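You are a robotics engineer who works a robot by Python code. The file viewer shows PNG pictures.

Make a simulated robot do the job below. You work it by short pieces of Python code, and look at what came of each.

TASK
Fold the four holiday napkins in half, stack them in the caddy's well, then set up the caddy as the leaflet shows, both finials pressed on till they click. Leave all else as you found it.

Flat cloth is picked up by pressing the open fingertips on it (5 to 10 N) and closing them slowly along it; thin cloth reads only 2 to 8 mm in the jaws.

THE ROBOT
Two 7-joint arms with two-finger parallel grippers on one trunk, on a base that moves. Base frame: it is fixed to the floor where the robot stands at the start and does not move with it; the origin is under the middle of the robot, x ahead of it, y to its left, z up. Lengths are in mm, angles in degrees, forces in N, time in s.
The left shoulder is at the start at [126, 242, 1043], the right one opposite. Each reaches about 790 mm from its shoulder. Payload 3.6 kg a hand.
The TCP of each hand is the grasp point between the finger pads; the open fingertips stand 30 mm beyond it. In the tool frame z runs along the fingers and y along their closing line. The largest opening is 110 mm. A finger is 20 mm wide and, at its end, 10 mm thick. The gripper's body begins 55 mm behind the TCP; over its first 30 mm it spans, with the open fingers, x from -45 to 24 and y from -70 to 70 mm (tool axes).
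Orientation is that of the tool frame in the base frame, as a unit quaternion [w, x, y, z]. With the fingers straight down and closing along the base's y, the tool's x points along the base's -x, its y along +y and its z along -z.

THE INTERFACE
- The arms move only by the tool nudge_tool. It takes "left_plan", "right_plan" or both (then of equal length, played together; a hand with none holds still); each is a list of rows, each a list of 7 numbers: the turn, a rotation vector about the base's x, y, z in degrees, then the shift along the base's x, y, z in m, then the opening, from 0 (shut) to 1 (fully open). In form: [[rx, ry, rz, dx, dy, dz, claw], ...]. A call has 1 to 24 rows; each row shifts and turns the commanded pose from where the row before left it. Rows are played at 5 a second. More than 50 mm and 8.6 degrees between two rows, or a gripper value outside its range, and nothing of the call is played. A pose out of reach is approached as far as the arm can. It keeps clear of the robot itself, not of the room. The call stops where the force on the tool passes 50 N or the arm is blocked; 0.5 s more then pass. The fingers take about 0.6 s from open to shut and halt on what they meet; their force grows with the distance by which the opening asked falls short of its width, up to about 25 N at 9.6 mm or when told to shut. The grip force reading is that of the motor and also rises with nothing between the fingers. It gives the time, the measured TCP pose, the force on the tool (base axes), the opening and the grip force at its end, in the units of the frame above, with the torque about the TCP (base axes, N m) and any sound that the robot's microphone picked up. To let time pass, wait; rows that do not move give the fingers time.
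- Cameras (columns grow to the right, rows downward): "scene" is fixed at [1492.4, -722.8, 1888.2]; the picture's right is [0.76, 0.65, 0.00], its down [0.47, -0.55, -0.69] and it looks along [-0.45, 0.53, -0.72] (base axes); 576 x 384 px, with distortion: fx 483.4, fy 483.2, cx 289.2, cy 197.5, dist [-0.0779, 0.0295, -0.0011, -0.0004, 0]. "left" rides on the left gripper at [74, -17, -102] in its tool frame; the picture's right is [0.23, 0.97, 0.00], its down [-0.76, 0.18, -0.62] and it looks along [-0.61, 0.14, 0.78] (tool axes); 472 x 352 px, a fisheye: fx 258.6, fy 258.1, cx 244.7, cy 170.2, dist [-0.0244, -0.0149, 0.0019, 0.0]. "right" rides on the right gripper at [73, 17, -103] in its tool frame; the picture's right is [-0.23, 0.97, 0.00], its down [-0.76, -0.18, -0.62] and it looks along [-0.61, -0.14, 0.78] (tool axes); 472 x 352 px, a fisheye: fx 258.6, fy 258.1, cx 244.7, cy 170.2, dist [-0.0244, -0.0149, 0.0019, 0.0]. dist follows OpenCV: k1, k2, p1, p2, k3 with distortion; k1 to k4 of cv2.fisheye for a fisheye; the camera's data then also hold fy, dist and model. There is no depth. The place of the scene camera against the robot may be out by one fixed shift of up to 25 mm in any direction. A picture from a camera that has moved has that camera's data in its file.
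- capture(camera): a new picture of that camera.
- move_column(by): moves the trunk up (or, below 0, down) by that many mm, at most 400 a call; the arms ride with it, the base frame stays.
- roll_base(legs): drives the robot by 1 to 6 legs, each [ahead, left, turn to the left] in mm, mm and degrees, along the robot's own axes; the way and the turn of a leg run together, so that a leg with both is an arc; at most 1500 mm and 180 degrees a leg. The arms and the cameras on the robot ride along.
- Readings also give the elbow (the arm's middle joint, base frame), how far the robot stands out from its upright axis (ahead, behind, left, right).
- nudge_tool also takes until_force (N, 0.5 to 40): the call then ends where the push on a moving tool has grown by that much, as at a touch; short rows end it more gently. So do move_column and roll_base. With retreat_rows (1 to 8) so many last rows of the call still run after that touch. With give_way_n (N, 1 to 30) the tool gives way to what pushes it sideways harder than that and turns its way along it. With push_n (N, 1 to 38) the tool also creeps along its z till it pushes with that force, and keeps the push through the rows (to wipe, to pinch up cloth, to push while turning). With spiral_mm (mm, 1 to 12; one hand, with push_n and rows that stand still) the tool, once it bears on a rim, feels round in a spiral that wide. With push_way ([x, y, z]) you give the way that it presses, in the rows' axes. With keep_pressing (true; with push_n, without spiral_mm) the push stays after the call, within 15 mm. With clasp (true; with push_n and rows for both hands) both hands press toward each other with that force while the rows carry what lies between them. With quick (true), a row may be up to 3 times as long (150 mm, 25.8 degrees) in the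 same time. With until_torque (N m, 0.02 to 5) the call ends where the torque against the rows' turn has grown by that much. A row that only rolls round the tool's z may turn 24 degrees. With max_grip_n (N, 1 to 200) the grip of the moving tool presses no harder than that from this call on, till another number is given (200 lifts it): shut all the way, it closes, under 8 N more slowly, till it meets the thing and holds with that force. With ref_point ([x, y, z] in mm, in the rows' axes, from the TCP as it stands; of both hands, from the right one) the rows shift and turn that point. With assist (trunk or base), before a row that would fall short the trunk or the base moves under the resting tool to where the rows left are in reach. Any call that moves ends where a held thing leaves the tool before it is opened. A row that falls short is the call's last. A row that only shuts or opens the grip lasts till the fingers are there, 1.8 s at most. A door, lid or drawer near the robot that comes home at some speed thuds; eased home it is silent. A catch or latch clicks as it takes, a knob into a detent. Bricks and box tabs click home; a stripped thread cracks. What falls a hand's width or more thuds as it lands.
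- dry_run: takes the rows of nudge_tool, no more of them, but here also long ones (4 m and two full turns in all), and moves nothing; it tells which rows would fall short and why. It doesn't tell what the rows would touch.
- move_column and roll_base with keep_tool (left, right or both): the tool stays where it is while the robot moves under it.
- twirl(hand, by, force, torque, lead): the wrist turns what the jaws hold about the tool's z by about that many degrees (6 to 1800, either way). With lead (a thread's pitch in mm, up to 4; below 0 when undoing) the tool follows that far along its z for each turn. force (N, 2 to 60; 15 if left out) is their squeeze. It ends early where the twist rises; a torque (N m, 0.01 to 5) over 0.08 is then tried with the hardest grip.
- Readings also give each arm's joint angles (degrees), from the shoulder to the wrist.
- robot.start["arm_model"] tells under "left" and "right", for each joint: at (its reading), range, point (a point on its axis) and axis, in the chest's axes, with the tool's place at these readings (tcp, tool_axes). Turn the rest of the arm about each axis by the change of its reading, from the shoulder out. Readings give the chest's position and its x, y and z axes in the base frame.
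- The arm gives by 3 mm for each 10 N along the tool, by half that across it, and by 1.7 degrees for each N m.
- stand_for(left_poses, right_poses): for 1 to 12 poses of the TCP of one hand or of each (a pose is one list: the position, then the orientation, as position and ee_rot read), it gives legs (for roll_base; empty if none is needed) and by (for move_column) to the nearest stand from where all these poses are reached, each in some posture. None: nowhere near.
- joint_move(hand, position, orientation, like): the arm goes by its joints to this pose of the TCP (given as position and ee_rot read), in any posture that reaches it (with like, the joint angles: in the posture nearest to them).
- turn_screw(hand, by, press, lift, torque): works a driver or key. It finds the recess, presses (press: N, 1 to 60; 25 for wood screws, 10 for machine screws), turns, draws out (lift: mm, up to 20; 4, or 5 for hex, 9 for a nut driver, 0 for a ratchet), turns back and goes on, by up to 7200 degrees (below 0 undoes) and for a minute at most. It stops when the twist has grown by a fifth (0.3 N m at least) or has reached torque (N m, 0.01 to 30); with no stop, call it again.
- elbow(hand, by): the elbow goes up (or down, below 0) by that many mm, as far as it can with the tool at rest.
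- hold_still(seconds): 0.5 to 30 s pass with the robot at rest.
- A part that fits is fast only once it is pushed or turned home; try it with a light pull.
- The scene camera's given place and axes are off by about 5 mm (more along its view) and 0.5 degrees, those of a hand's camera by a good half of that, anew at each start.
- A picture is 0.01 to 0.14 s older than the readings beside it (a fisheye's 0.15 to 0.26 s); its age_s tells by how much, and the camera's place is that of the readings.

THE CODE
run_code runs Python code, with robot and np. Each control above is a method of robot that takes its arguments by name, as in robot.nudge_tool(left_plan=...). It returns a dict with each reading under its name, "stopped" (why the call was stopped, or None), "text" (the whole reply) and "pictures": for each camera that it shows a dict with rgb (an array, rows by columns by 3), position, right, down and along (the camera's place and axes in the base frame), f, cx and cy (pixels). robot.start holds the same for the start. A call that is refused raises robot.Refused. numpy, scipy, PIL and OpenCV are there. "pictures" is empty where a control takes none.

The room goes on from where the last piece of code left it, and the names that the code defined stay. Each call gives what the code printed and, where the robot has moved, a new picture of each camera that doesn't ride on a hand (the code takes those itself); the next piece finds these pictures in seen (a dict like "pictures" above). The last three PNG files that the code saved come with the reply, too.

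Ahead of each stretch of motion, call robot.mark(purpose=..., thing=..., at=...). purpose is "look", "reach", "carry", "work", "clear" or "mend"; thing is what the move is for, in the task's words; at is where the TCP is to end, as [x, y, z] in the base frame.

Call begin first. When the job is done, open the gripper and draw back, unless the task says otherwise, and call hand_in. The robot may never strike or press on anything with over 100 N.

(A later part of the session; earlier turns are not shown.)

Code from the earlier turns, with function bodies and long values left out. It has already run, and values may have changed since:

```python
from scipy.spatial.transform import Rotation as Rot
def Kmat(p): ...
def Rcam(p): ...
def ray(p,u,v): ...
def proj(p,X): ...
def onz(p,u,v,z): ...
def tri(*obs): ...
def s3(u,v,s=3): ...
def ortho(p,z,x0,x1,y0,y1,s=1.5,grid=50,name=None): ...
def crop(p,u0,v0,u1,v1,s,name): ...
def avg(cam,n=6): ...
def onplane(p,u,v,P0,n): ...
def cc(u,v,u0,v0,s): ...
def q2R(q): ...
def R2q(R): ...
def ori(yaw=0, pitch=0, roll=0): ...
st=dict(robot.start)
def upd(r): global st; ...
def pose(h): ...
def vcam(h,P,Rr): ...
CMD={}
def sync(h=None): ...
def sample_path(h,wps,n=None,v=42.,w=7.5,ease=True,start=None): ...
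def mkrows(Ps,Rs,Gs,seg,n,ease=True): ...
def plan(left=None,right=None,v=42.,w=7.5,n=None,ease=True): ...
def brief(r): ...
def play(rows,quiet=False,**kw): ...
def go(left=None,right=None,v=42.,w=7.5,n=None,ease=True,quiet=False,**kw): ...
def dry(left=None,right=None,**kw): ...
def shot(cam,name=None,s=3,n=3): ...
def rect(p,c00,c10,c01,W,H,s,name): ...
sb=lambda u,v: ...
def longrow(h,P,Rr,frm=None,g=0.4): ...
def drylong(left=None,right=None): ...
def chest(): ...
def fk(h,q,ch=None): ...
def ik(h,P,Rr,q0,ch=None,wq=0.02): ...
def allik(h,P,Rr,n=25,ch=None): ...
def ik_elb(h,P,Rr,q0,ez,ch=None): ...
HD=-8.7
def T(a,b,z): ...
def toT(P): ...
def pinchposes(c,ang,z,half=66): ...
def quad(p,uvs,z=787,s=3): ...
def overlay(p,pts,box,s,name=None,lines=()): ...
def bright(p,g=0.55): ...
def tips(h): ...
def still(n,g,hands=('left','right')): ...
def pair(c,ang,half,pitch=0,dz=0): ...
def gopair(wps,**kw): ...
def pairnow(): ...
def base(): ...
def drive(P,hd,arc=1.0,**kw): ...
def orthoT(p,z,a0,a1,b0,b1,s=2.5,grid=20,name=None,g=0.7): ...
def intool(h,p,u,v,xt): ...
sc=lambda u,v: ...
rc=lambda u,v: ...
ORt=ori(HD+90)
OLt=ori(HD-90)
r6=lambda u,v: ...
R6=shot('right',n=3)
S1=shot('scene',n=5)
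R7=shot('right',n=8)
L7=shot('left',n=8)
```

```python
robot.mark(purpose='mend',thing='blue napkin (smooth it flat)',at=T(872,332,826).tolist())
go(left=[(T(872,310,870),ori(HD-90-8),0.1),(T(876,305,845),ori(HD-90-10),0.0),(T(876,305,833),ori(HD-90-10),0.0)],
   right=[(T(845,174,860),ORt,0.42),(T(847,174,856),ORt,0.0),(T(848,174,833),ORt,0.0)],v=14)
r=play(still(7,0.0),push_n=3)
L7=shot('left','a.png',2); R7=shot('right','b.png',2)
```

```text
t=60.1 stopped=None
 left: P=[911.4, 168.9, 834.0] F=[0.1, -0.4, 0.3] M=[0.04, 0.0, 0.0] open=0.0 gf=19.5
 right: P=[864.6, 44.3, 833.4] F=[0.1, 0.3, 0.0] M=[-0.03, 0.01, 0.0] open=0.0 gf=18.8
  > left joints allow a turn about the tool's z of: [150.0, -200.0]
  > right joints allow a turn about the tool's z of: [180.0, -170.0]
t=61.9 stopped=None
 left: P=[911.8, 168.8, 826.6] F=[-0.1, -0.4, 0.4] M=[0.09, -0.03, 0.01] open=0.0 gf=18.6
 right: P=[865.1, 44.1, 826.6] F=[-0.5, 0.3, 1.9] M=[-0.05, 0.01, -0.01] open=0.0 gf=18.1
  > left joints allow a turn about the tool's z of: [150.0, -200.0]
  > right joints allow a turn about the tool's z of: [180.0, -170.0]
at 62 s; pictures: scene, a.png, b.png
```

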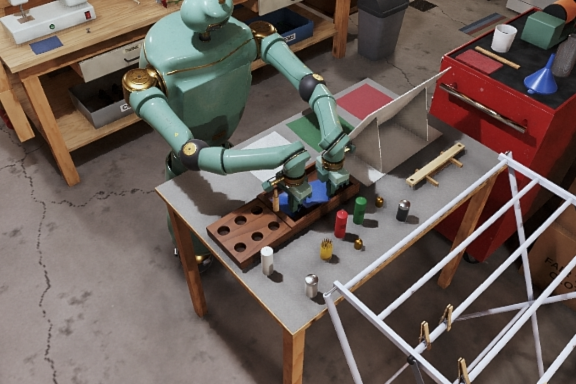

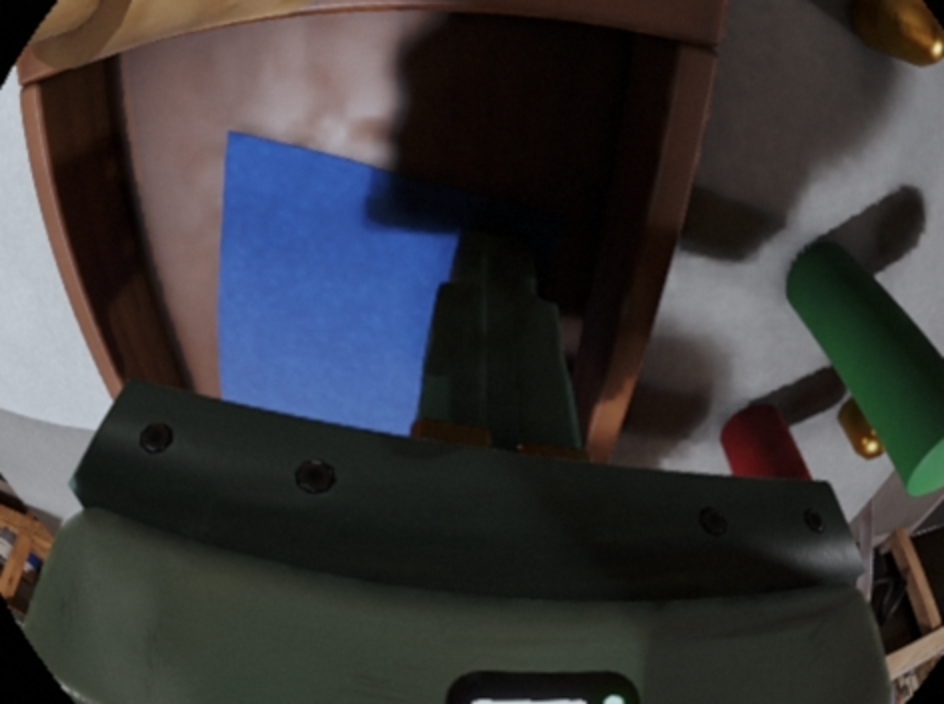

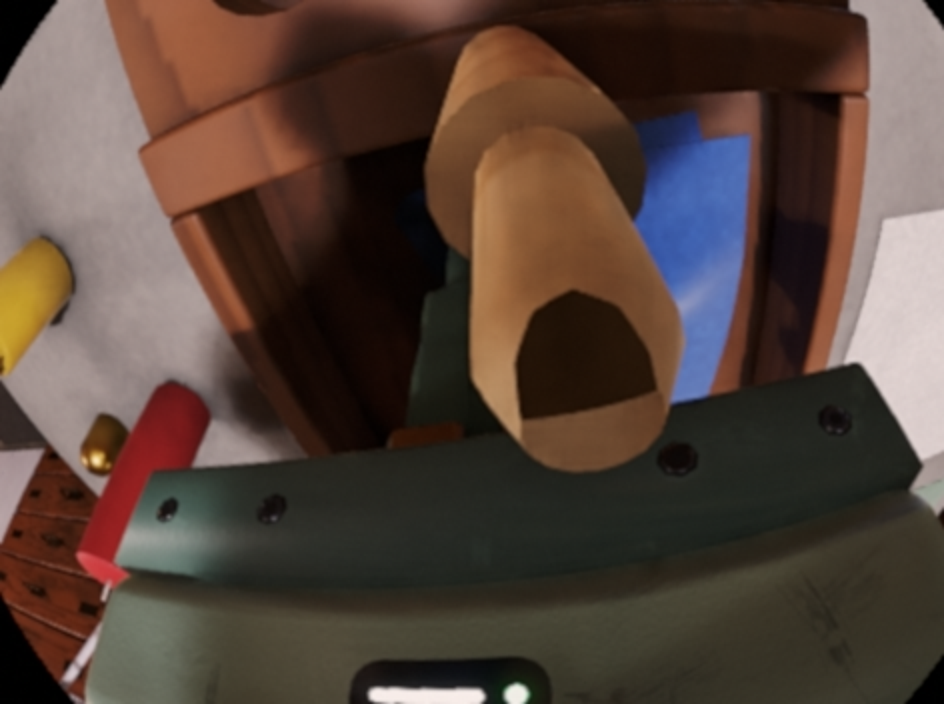

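```python
dl=T(-3,25,0)/1000/6; dr=T(17,-2,0)/1000/6
rows={'left':[[0,0,0,0,0,0,0]]*5+[[0,0,10/6,*dl,0]]*6,'right':[[0,0,0,0,0,0,0]]*5+[[0,0,0,*dr,0]]*6}
r=play(rows,push_n=3)
S1=shot('scene',n=5); crop(bright(S1,0.6),260,150,360,235,12,'c.png')
L7=shot('left'); R7=shot('right');orthoT(L7,795,740,930,200,390,4,name='a.png',g=0.5);orthoT(R7,795,740,930,110,300,4,name='b.png',g=0.5)
```

```text
t=64.6 stopped=None
 left: P=[912.1, 193.3, 826.2] F=[0.4, -1.5, 3.4] M=[0.01, 0.01, 0.0] open=0.0 gf=19.4
 right: P=[880.8, 39.8, 826.7] F=[-1.2, 0.6, 3.7] M=[-0.03, -0.02, -0.01] open=0.0 gf=18.7
  > left joints allow a turn about the tool's z of: [160.0, -190.0]
  > right joints allow a turn about the tool's z of: [190.0, -160.0]
at 65 s; pictures: scene, c.png, a.png, b.png
```

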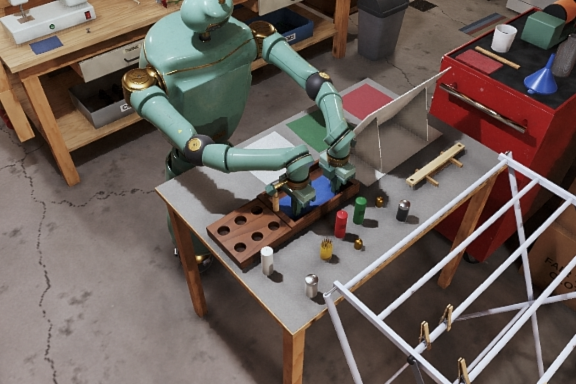

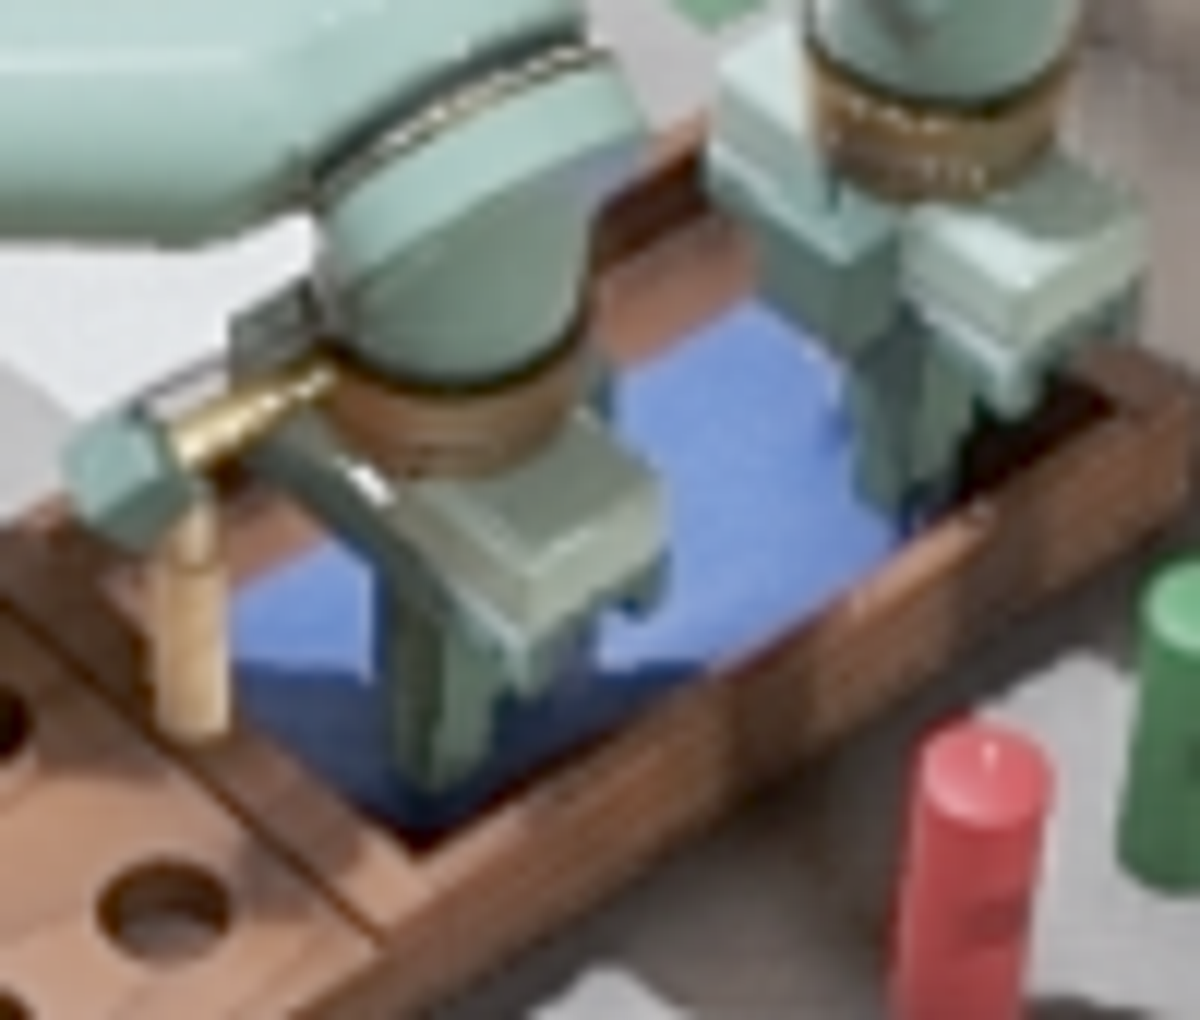

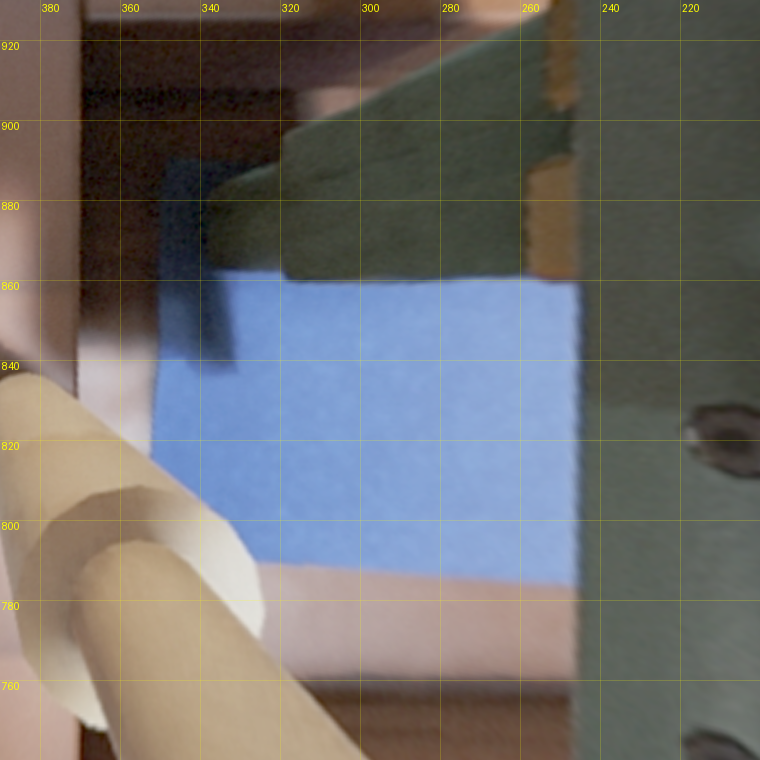

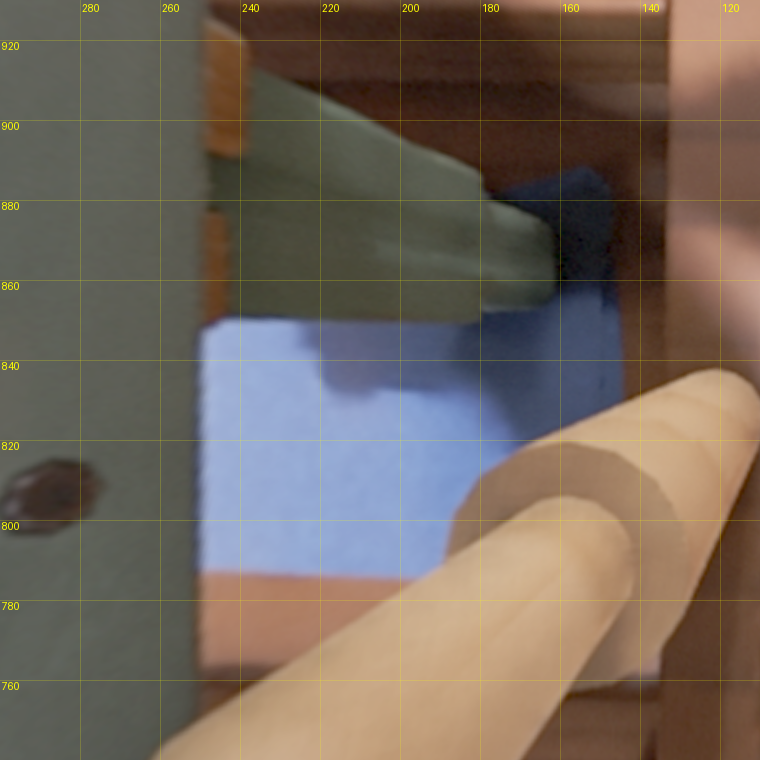

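```python
robot.mark(purpose='clear',thing='blue napkin',at=T(800,265,915).tolist())
sync()
l,r_=pair(T(800,265,915),HD,70)
go(left=[(CMD['left'][0]+[0,0,40],OLt,0.1),(l[0],OLt,0.4)],right=[(CMD['right'][0]+[0,0,40],ORt,0.1),(r_[0],ORt,0.4)],v=32)
L7=shot('left'); R7=shot('right',n=6);orthoT(L7,795,740,930,110,390,4,name='a.png',g=0.5);orthoT(R7,795,740,930,110,390,4,name='b.png',g=0.5)
S1=shot('scene',n=5); crop(bright(S1,0.6),260,150,360,235,12,'c.png')
```

```text
t=66.3 stopped=None
 left: P=[841.7, 211.0, 913.9] F=[-0.1, -0.5, 0.0] M=[0.06, -0.01, 0.0] open=43.9 gf=0.0
 right: P=[820.9, 71.0, 913.1] F=[0.3, 0.2, -0.1] M=[-0.02, 0.05, -0.01] open=43.9 gf=0.0
  > left joints allow a turn about the tool's z of: [210.0, -200.0]
  > right joints allow a turn about the tool's z of: [190.0, -210.0]
at 66 s; pictures: scene, a.png, b.png, c.png
```

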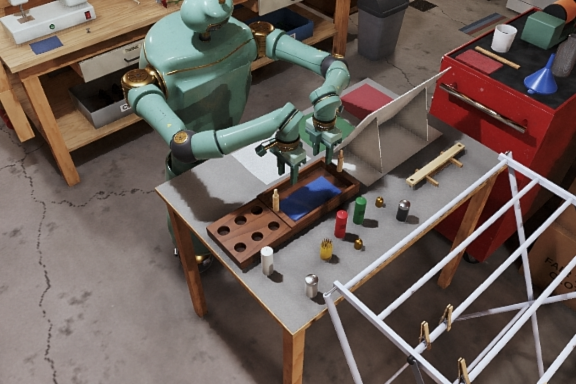

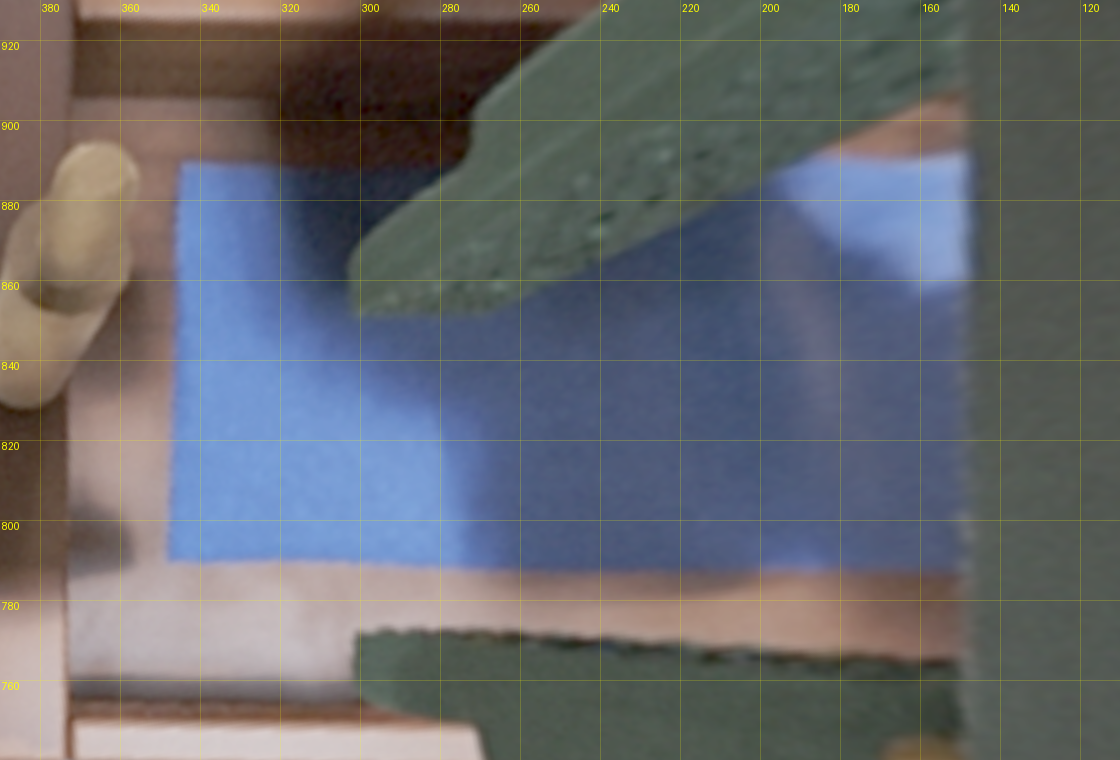

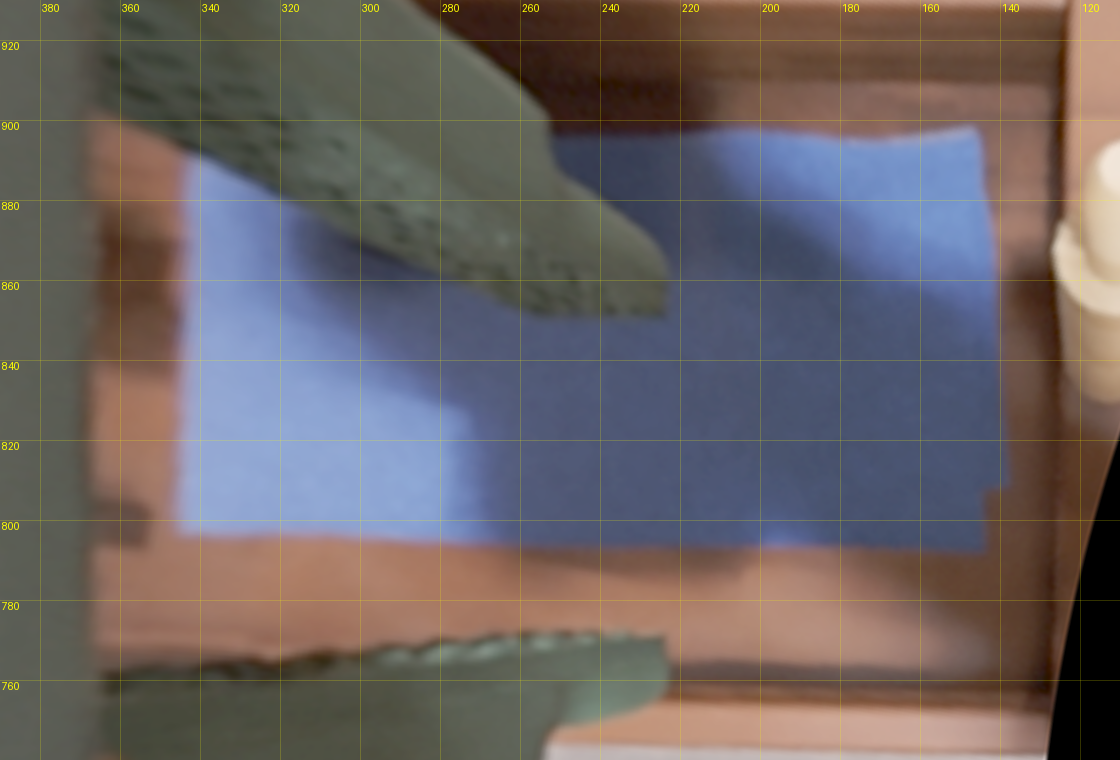

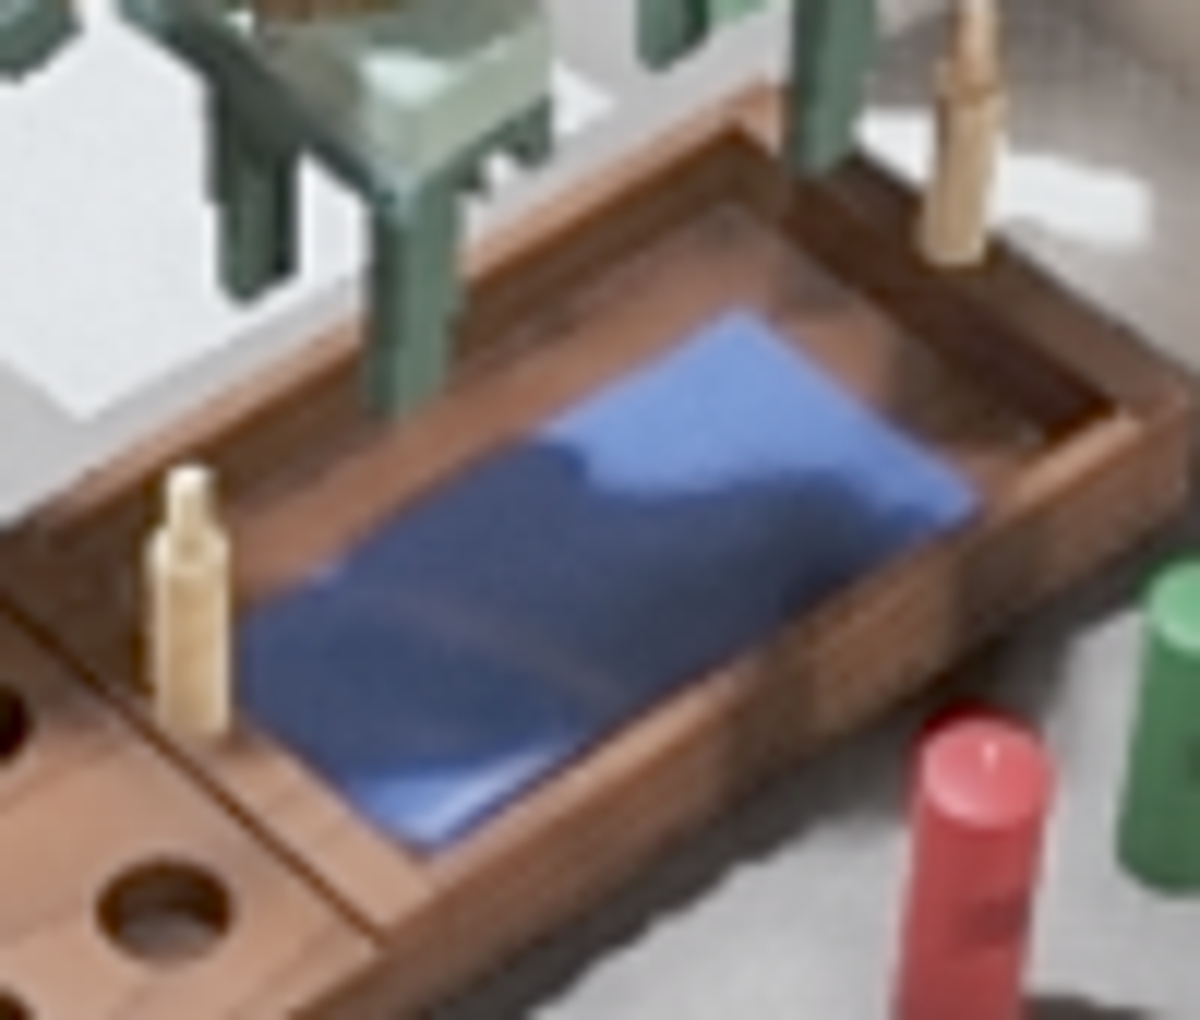

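```python
print(drylong(*[[pair(T(a,290,z),HD,69)[i] for a,z in((700,910),(594,865),(594,812))] for i in(0,1)]))
robot.mark(purpose='reach',thing='white napkin',at=T(594,290,812).tolist())
gopair([(T(700,280,908),HD,69,0,0.4),(T(594,290,860),HD,69,0,0.4)],v=38)
L8=shot('left','a.png',2); R8=shot('right','b.png',2); print(st['chest position'],st['left_elbow'],st['right_elbow'])
```

```text
every row is in reach
t=68.7 stopped=None
 left: P=[642.2, 265.9, 858.6] F=[0.1, -0.2, 0.2] M=[0.01, 0.02, 0.0] open=43.9 gf=0.1
 right: P=[621.5, 127.8, 858.1] F=[0.0, 0.2, 0.1] M=[-0.03, 0.01, 0.0] open=43.9 gf=0.0
  > left joints allow a turn about the tool's z of: [240.0, -180.0]
  > right joints allow a turn about the tool's z of: [190.0, -250.0]
[333.4, 198.5, 1049.1] [679.1, 550.1, 1017.9] [603.0, -157.9, 1003.2]
at 69 s; pictures: scene, a.png, b.png
```

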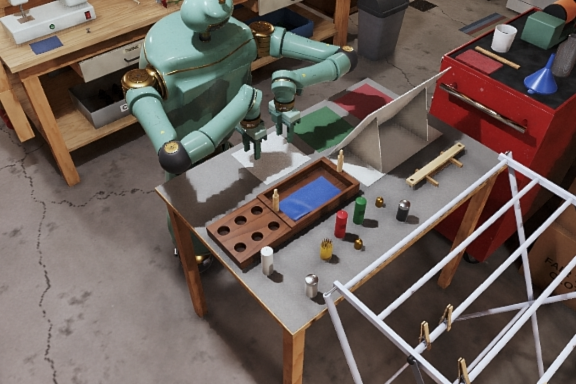

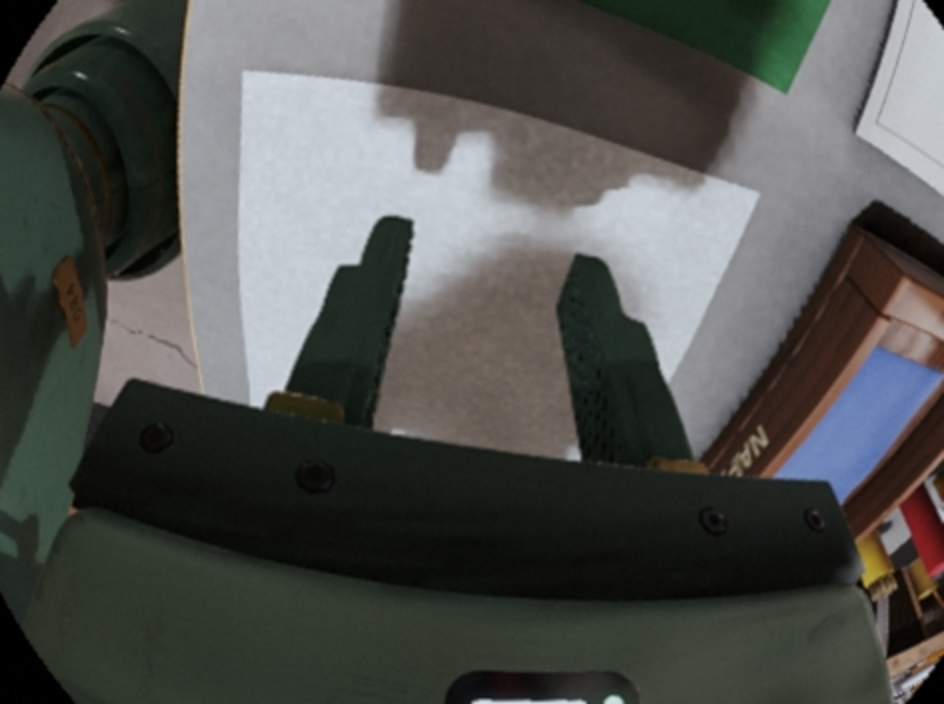

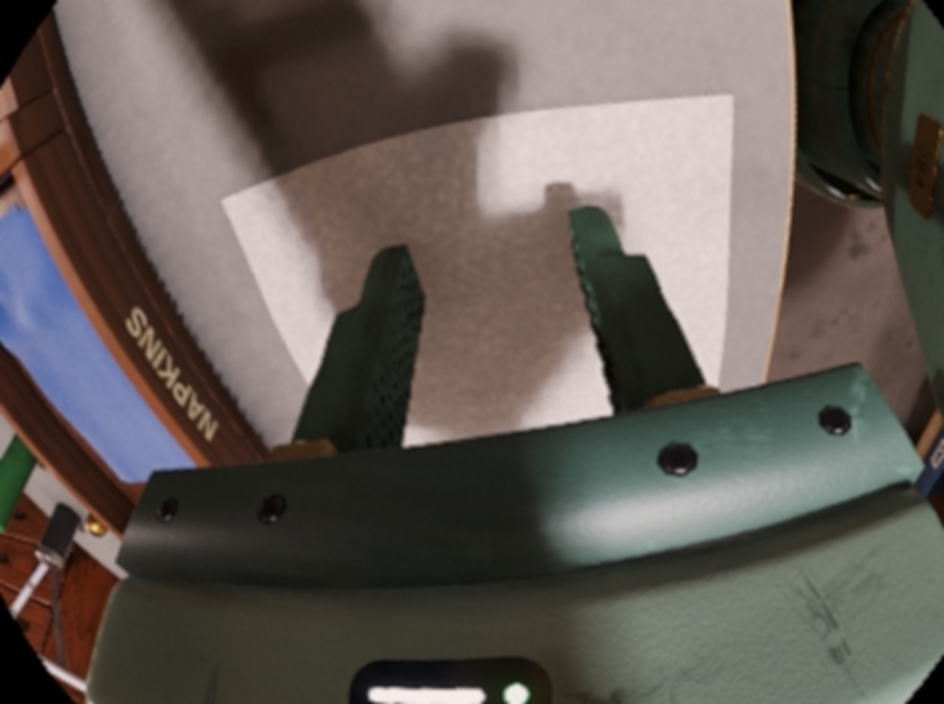

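```python
def edgepinch(h,p,uvs,s=2,inset=31):
    A,B=[onz(p,*s3(*x,s),783) for x in uvs]
    if toT(A)[0]>toT(B)[0]: A,B=B,A
    d=(B-A)/np.linalg.norm(B-A); ang=np.degrees(np.arctan2(d[1],d[0])); e=np.array([-d[1],d[0],0])
    P=(A+B)/2+(-inset if h=='left' else inset)*e
    print(h,'len',round(np.linalg.norm(B-A),1),'ang',round(ang,1),'pinch',toT(P)); return P,ang
def pinch(name,PL,PR,ang):
    PL=np.r_[PL[:2],816.]; PR=np.r_[PR[:2],815.5]
    robot.mark(purpose='reach',thing=name,at=PL.tolist())
    go(left=[(PL,ori(ang-90),0.4)],right=[(PR,ori(ang+90),0.4)],v=16,quiet=True)
    robot.mark(purpose='work',thing=name+' (pinch the fold)',at=PL.tolist())
    play(still(6,0.4),push_n=7)
    if min(st['left_ft_force'][2],st['right_ft_force'][2])<5: play(still(4,0.4),push_n=7)
    if min(st['left_ft_force'][2],st['right_ft_force'][2])>=5:
        play(still(0,[0.31,0.22,0.14,0,0]),push_n=7)
PL,aL=edgepinch('left',L8,[(243,71),(760,193)]); PR,aR=edgepinch('right',R8,[(221,201),(733,95)])
pinch('white napkin',PL,PR,(aL+aR)/2)
L3=shot('left','a.png',2); R3=shot('right','b.png',2); S1=shot('scene'); crop(S1,210,110,330,200,8,'c.png')
```

```text
left len 201.6 ang -9.1 pinch [596.  364.9 783. ]
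right len 201.7 ang -9.7 pinch [599.8 222.2 783. ]
t=71.5 stopped=None
 left: P=[644.9, 271.3, 812.2] F=[1.5, -0.4, 7.3] M=[0.07, 0.04, -0.02] open=43.7 gf=0.1
 right: P=[627.9, 127.7, 810.6] F=[0.8, 0.6, 7.0] M=[-0.03, -0.04, 0.02] open=43.9 gf=0.0
  > left joints allow a turn about the tool's z of: [240.0, -140.0]
  > right joints allow a turn about the tool's z of: [190.0, -240.0]
t=73.8 stopped=None
 left: P=[644.9, 271.0, 812.2] F=[-0.3, 0.1, 6.6] M=[0.12, 0.01, -0.01] open=1.9 gf=23.1
 right: P=[627.4, 128.7, 810.6] F=[-0.3, -0.6, 6.1] M=[-0.08, 0.01, 0.01] open=2.0 gf=22.4
  > left joints allow a turn about the tool's z of: [240.0, -140.0]
  > right joints allow a turn about the tool's z of: [190.0, -240.0]
at 74 s; pictures: scene, a.png, b.png, c.png
```

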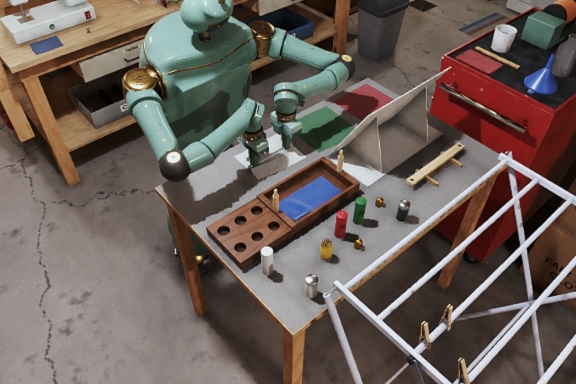

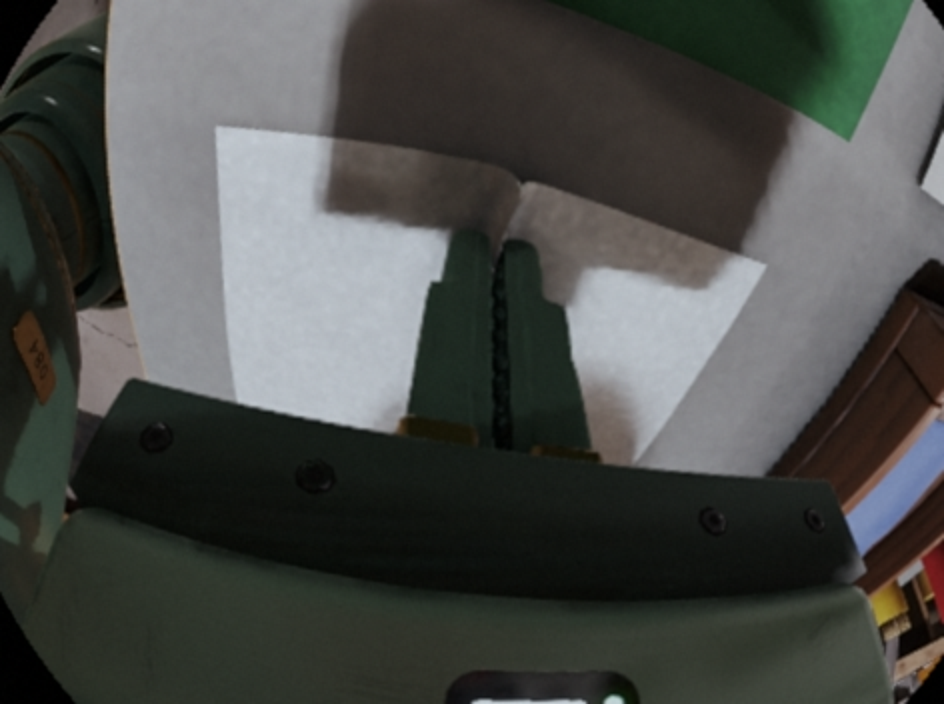

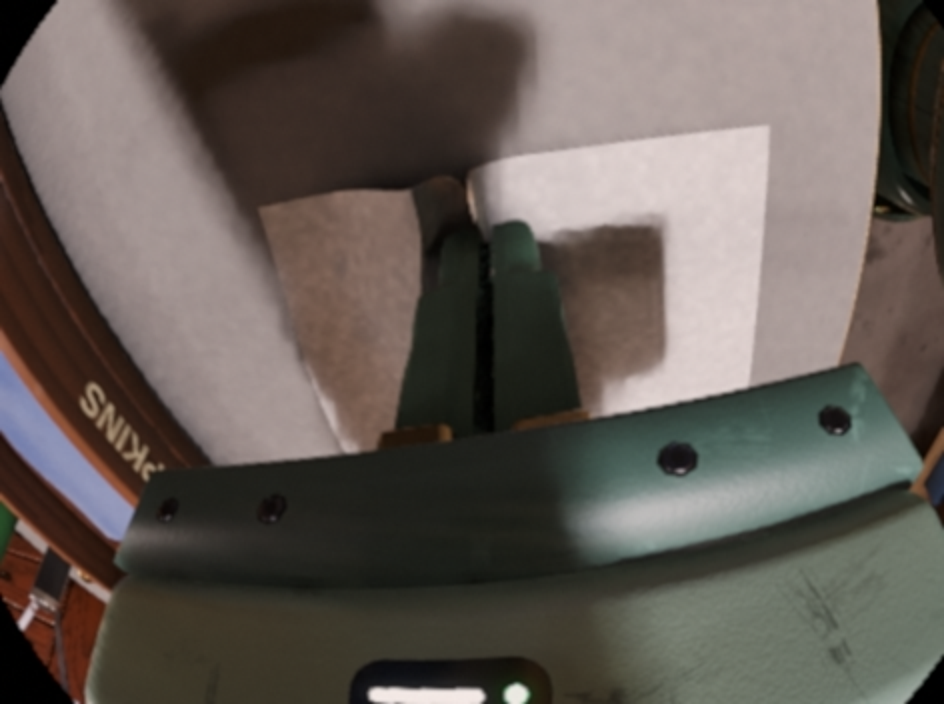

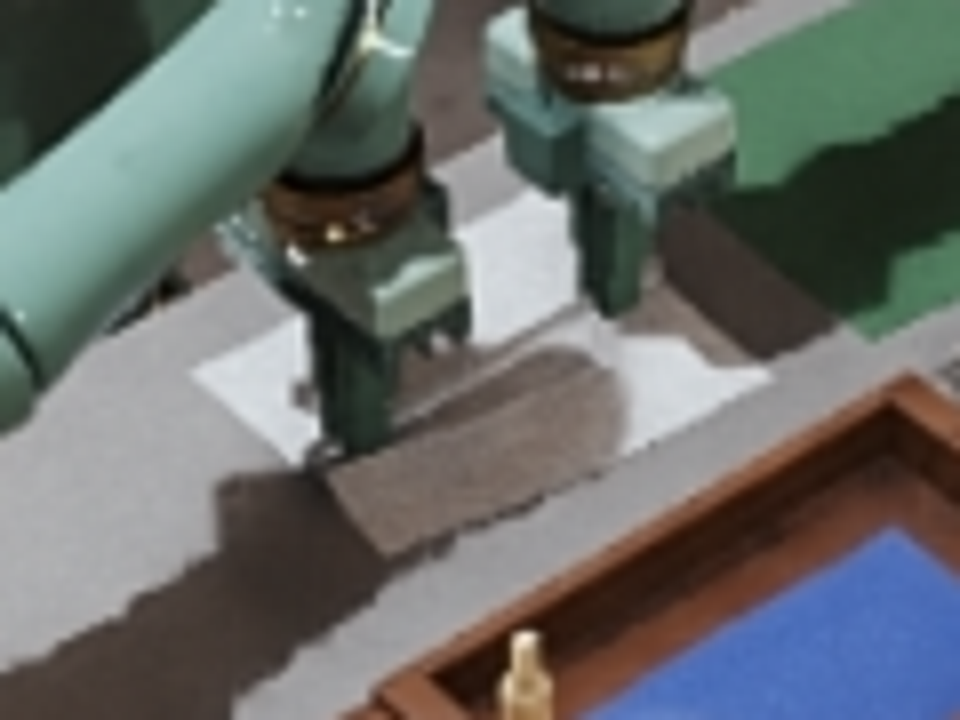

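```python
for h,p,uv in(('left',L3,[(215,126),(766,265)]),('right',R3,[(259,207),(770,126)])):
    P,Rr=pose(h); print(h,[Rr.inv().apply(onz(p,*s3(*x,2),783)-P) for x in uv])
L3=shot('left',n=8); crop(bright(L3,0.8),190,60,330,230,6,'a.png')
R3=shot('right',n=8); crop(bright(R3,0.5),120,60,300,230,6,'b.png')
S1=shot('scene',n=10); crop(S1,228,135,312,185,14,'c.png')
```

```text
left [array([ 29.7, -85.2,  29.7]), array([23.7, 85.4, 28.7])]
right [array([ 36.5, -60.8,  27.8]), array([30.3, 86.9, 27.2])]
at 74 s; pictures: a.png, b.png, c.png
```

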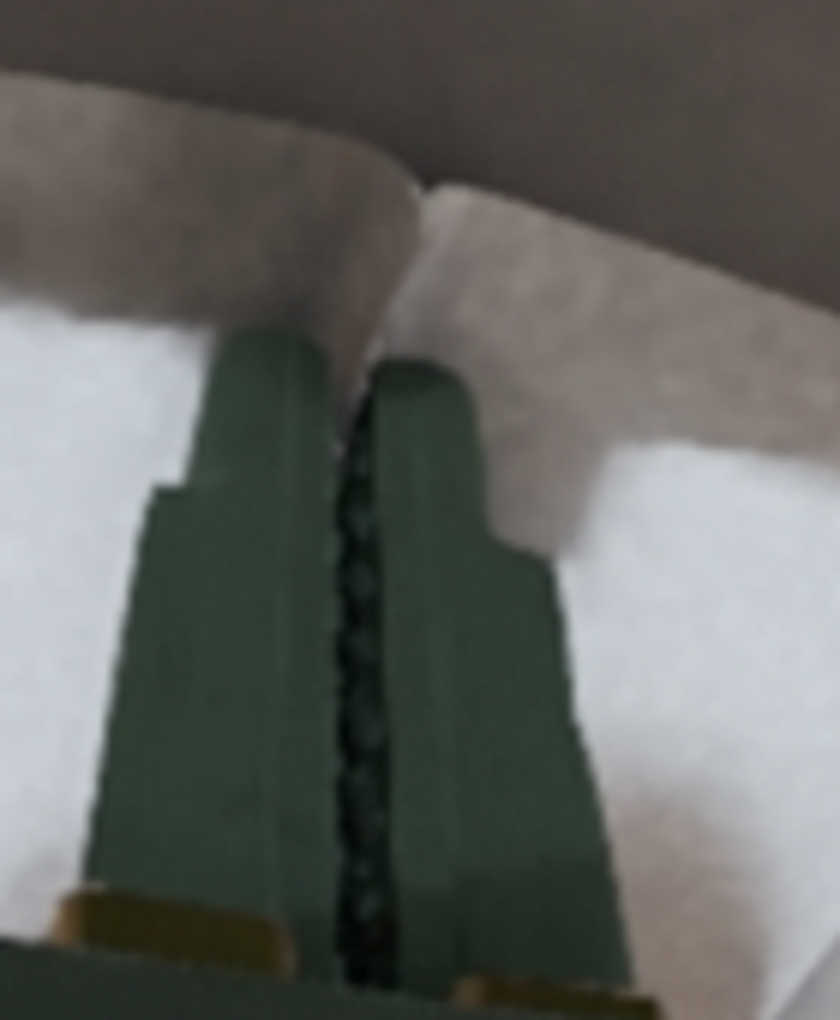

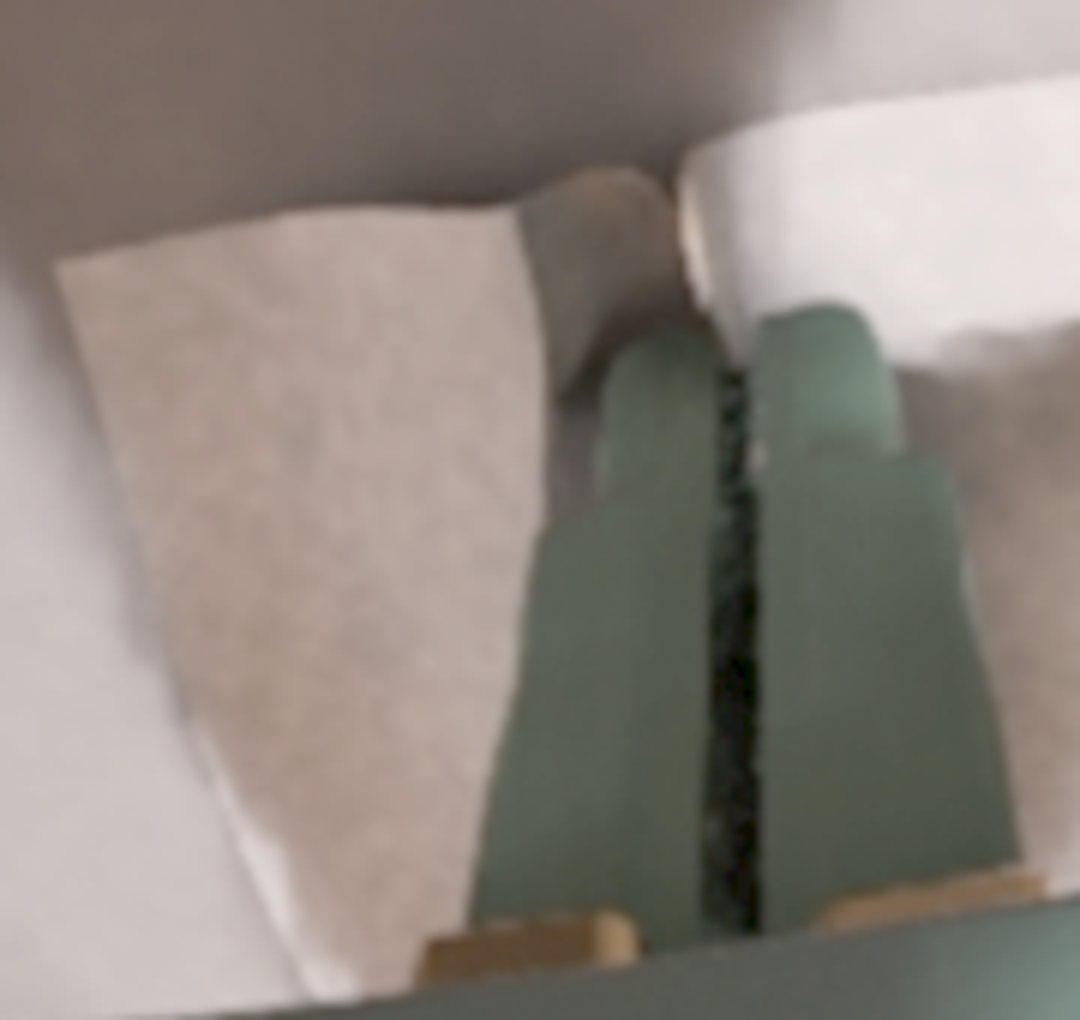

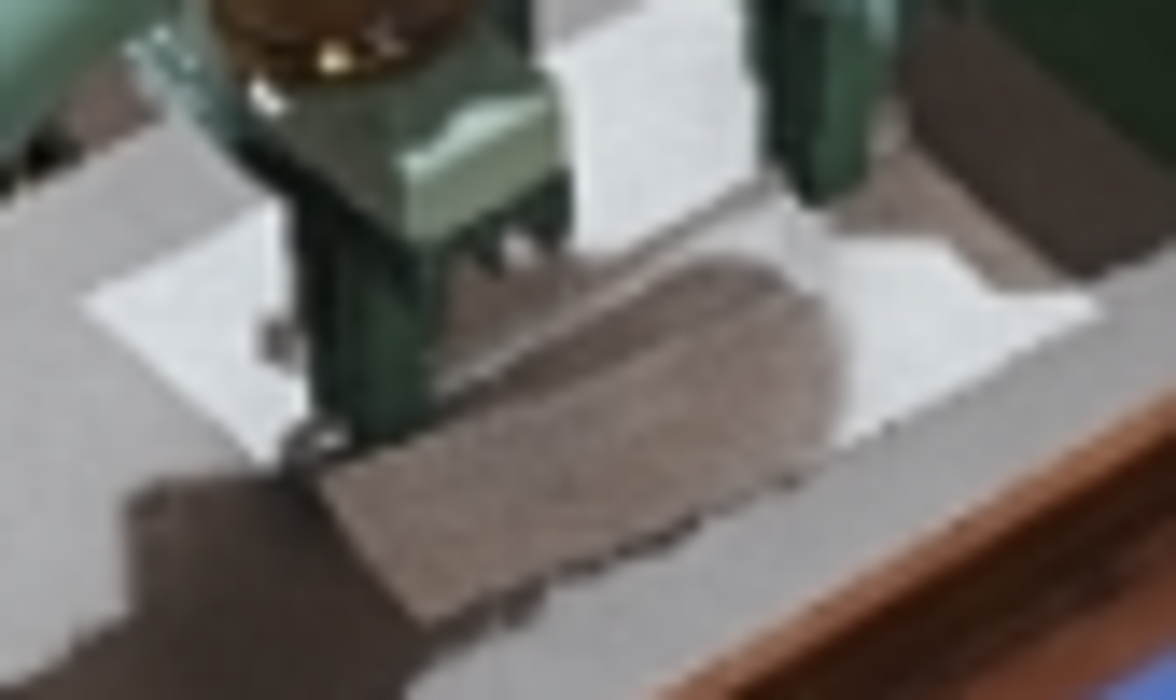

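```python
sync(); c,ang,half=pairnow(); print(toT(c),ang,half)
def rigid(wps,**kw):
    """both hands as one body: wps of (centre, turn from the start in deg, claw)"""
    (Pl,Rl),(Pr,Rr)=CMD['left'],CMD['right']; c0=(Pl+Pr)/2; Ls=[];Rs=[]
    for c,t,g in wps:
        Q=Rot.from_euler('z',t,degrees=True); Ls.append((c+Q.apply(Pl-c0),Q*Rl,g)); Rs.append((c+Q.apply(Pr-c0),Q*Rr,g))
    return go(left=Ls,right=Rs,**kw)
robot.mark(purpose='work',thing='white napkin (fold in half)',at=T(650,262,915).tolist())
rigid([(c+[0,0,60],0,0),(c+T(10,-8,98),0.3,0),(T(650,262,915),0.7,0)],v=24)
L3=shot('left','a.png',2); R3=shot('right','b.png',2); S1=shot('scene',n=6); crop(S1,225,100,335,200,9,'c.png')
```

```text
[598.6 293.8 811.4] -7.011009844046211 71.68601676756772
t=76.0 stopped=None
 left: P=[689.2, 232.4, 912.6] F=[-0.8, -3.0, 0.1] M=[-0.01, -0.03, 0.0] open=1.9 gf=23.3
 right: P=[674.2, 88.5, 911.5] F=[0.3, 2.5, 0.1] M=[0.06, 0.0, -0.01] open=2.0 gf=22.1
  > left joints allow a turn about the tool's z of: [240.0, -190.0]
  > right joints allow a turn about the tool's z of: [190.0, -240.0]
at 77 s; pictures: scene, a.png, b.png, c.png
```

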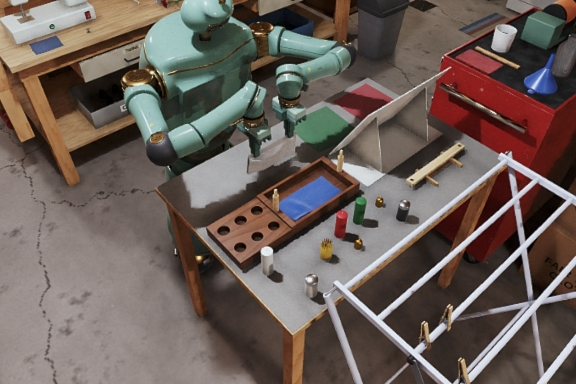

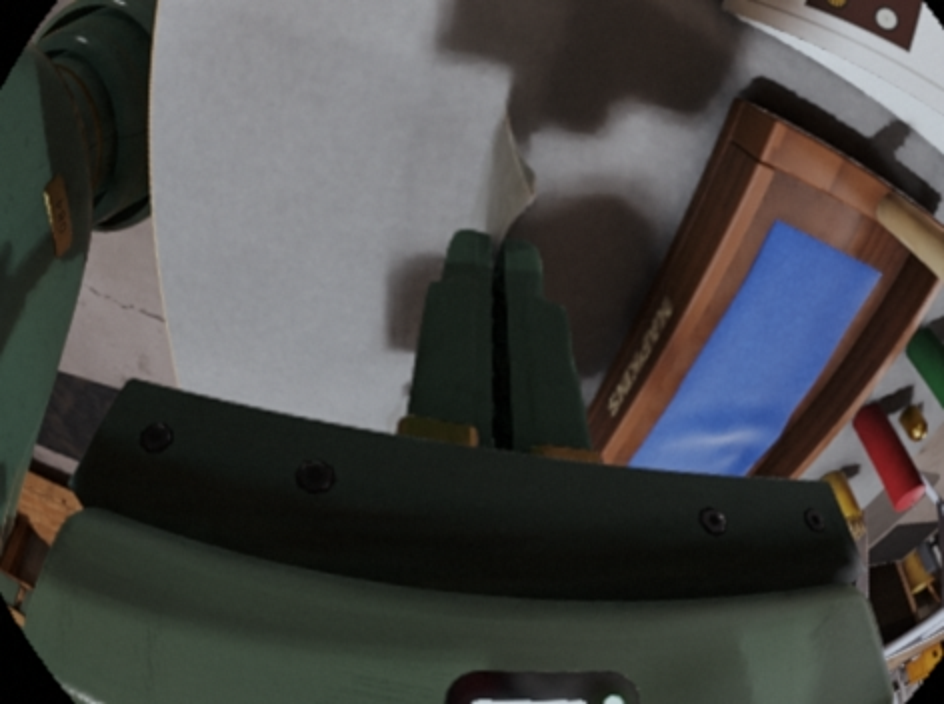

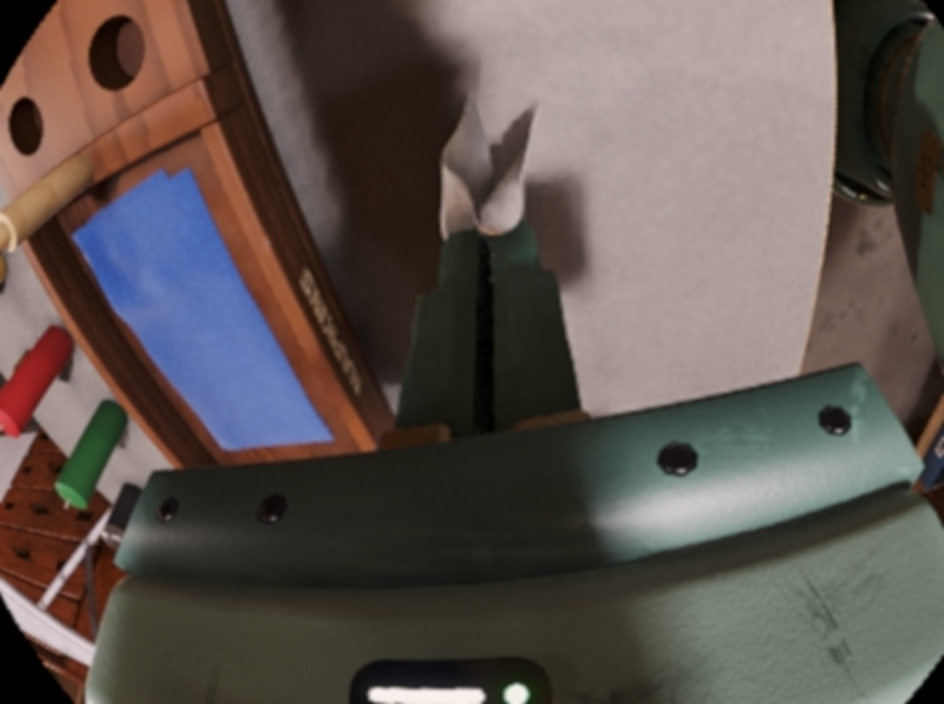

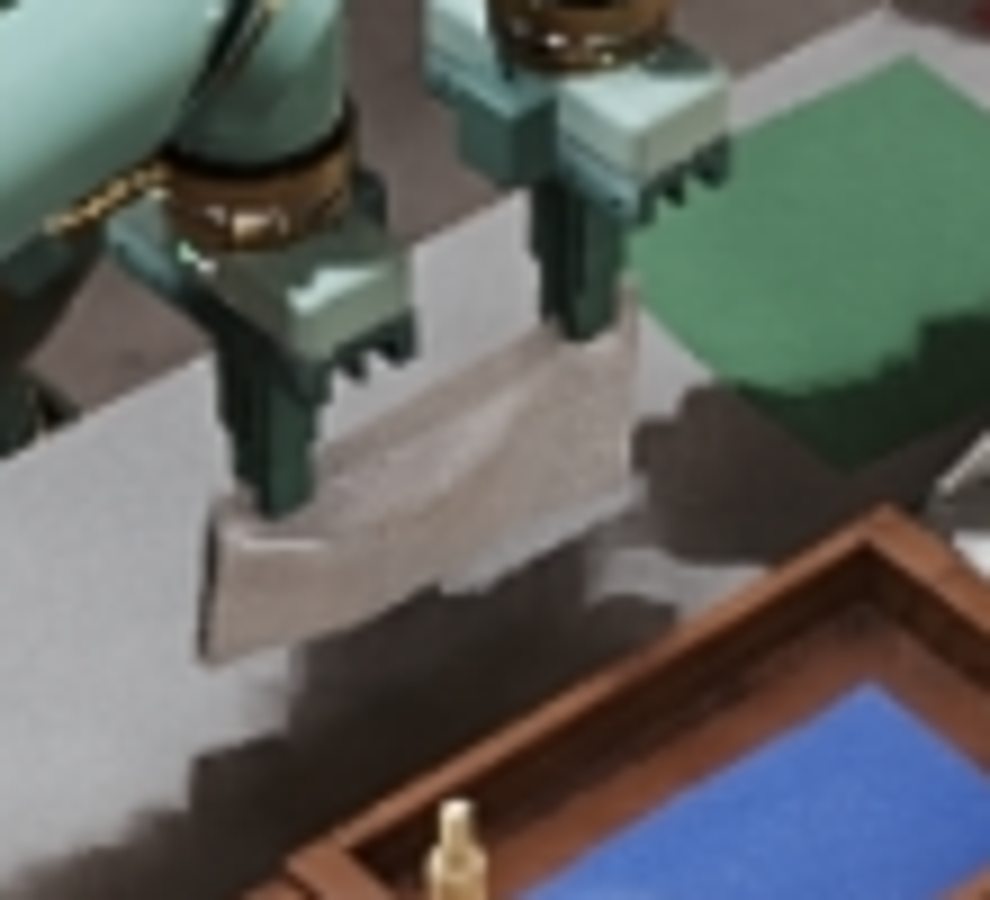

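```python
def lay(name,zf,aend,half,pang=-6.7,b=251,pre=((700,890),)):
    robot.mark(purpose='carry',thing=name,at=T(aend,b,zf).tolist())
    e=np.array([-np.sin(np.radians(pang)),np.cos(np.radians(pang)),0])
    pts=list(pre)+[(735,869),(758,863),(776,860),(812,zf+2),(aend,zf)]
    return go(left=[(T(a,b,z)+half*e,OLt,0) for a,z in pts],right=[(T(a,b,z)-half*e,ORt,0) for a,z in pts],v=16)
lay('white napkin',838,872,71.0)
L5=shot('left','a.png',2); R5=shot('right','b.png',2); S1=shot('scene'); crop(S1,240,120,380,240,8,'c.png')
```

```text
t=80.5 stopped=None
 left: P=[908.1, 187.4, 834.4] F=[0.0, -0.7, 0.0] M=[0.09, 0.01, 0.01] open=1.9 gf=23.1
 right: P=[892.2, 45.2, 835.2] F=[-0.3, 0.1, 0.2] M=[0.0, -0.01, -0.01] open=2.0 gf=21.8
  > left joints allow a turn about the tool's z of: [160.0, -190.0]
  > right joints allow a turn about the tool's z of: [190.0, -160.0]
at 80 s; pictures: scene, a.png, b.png, c.png
```

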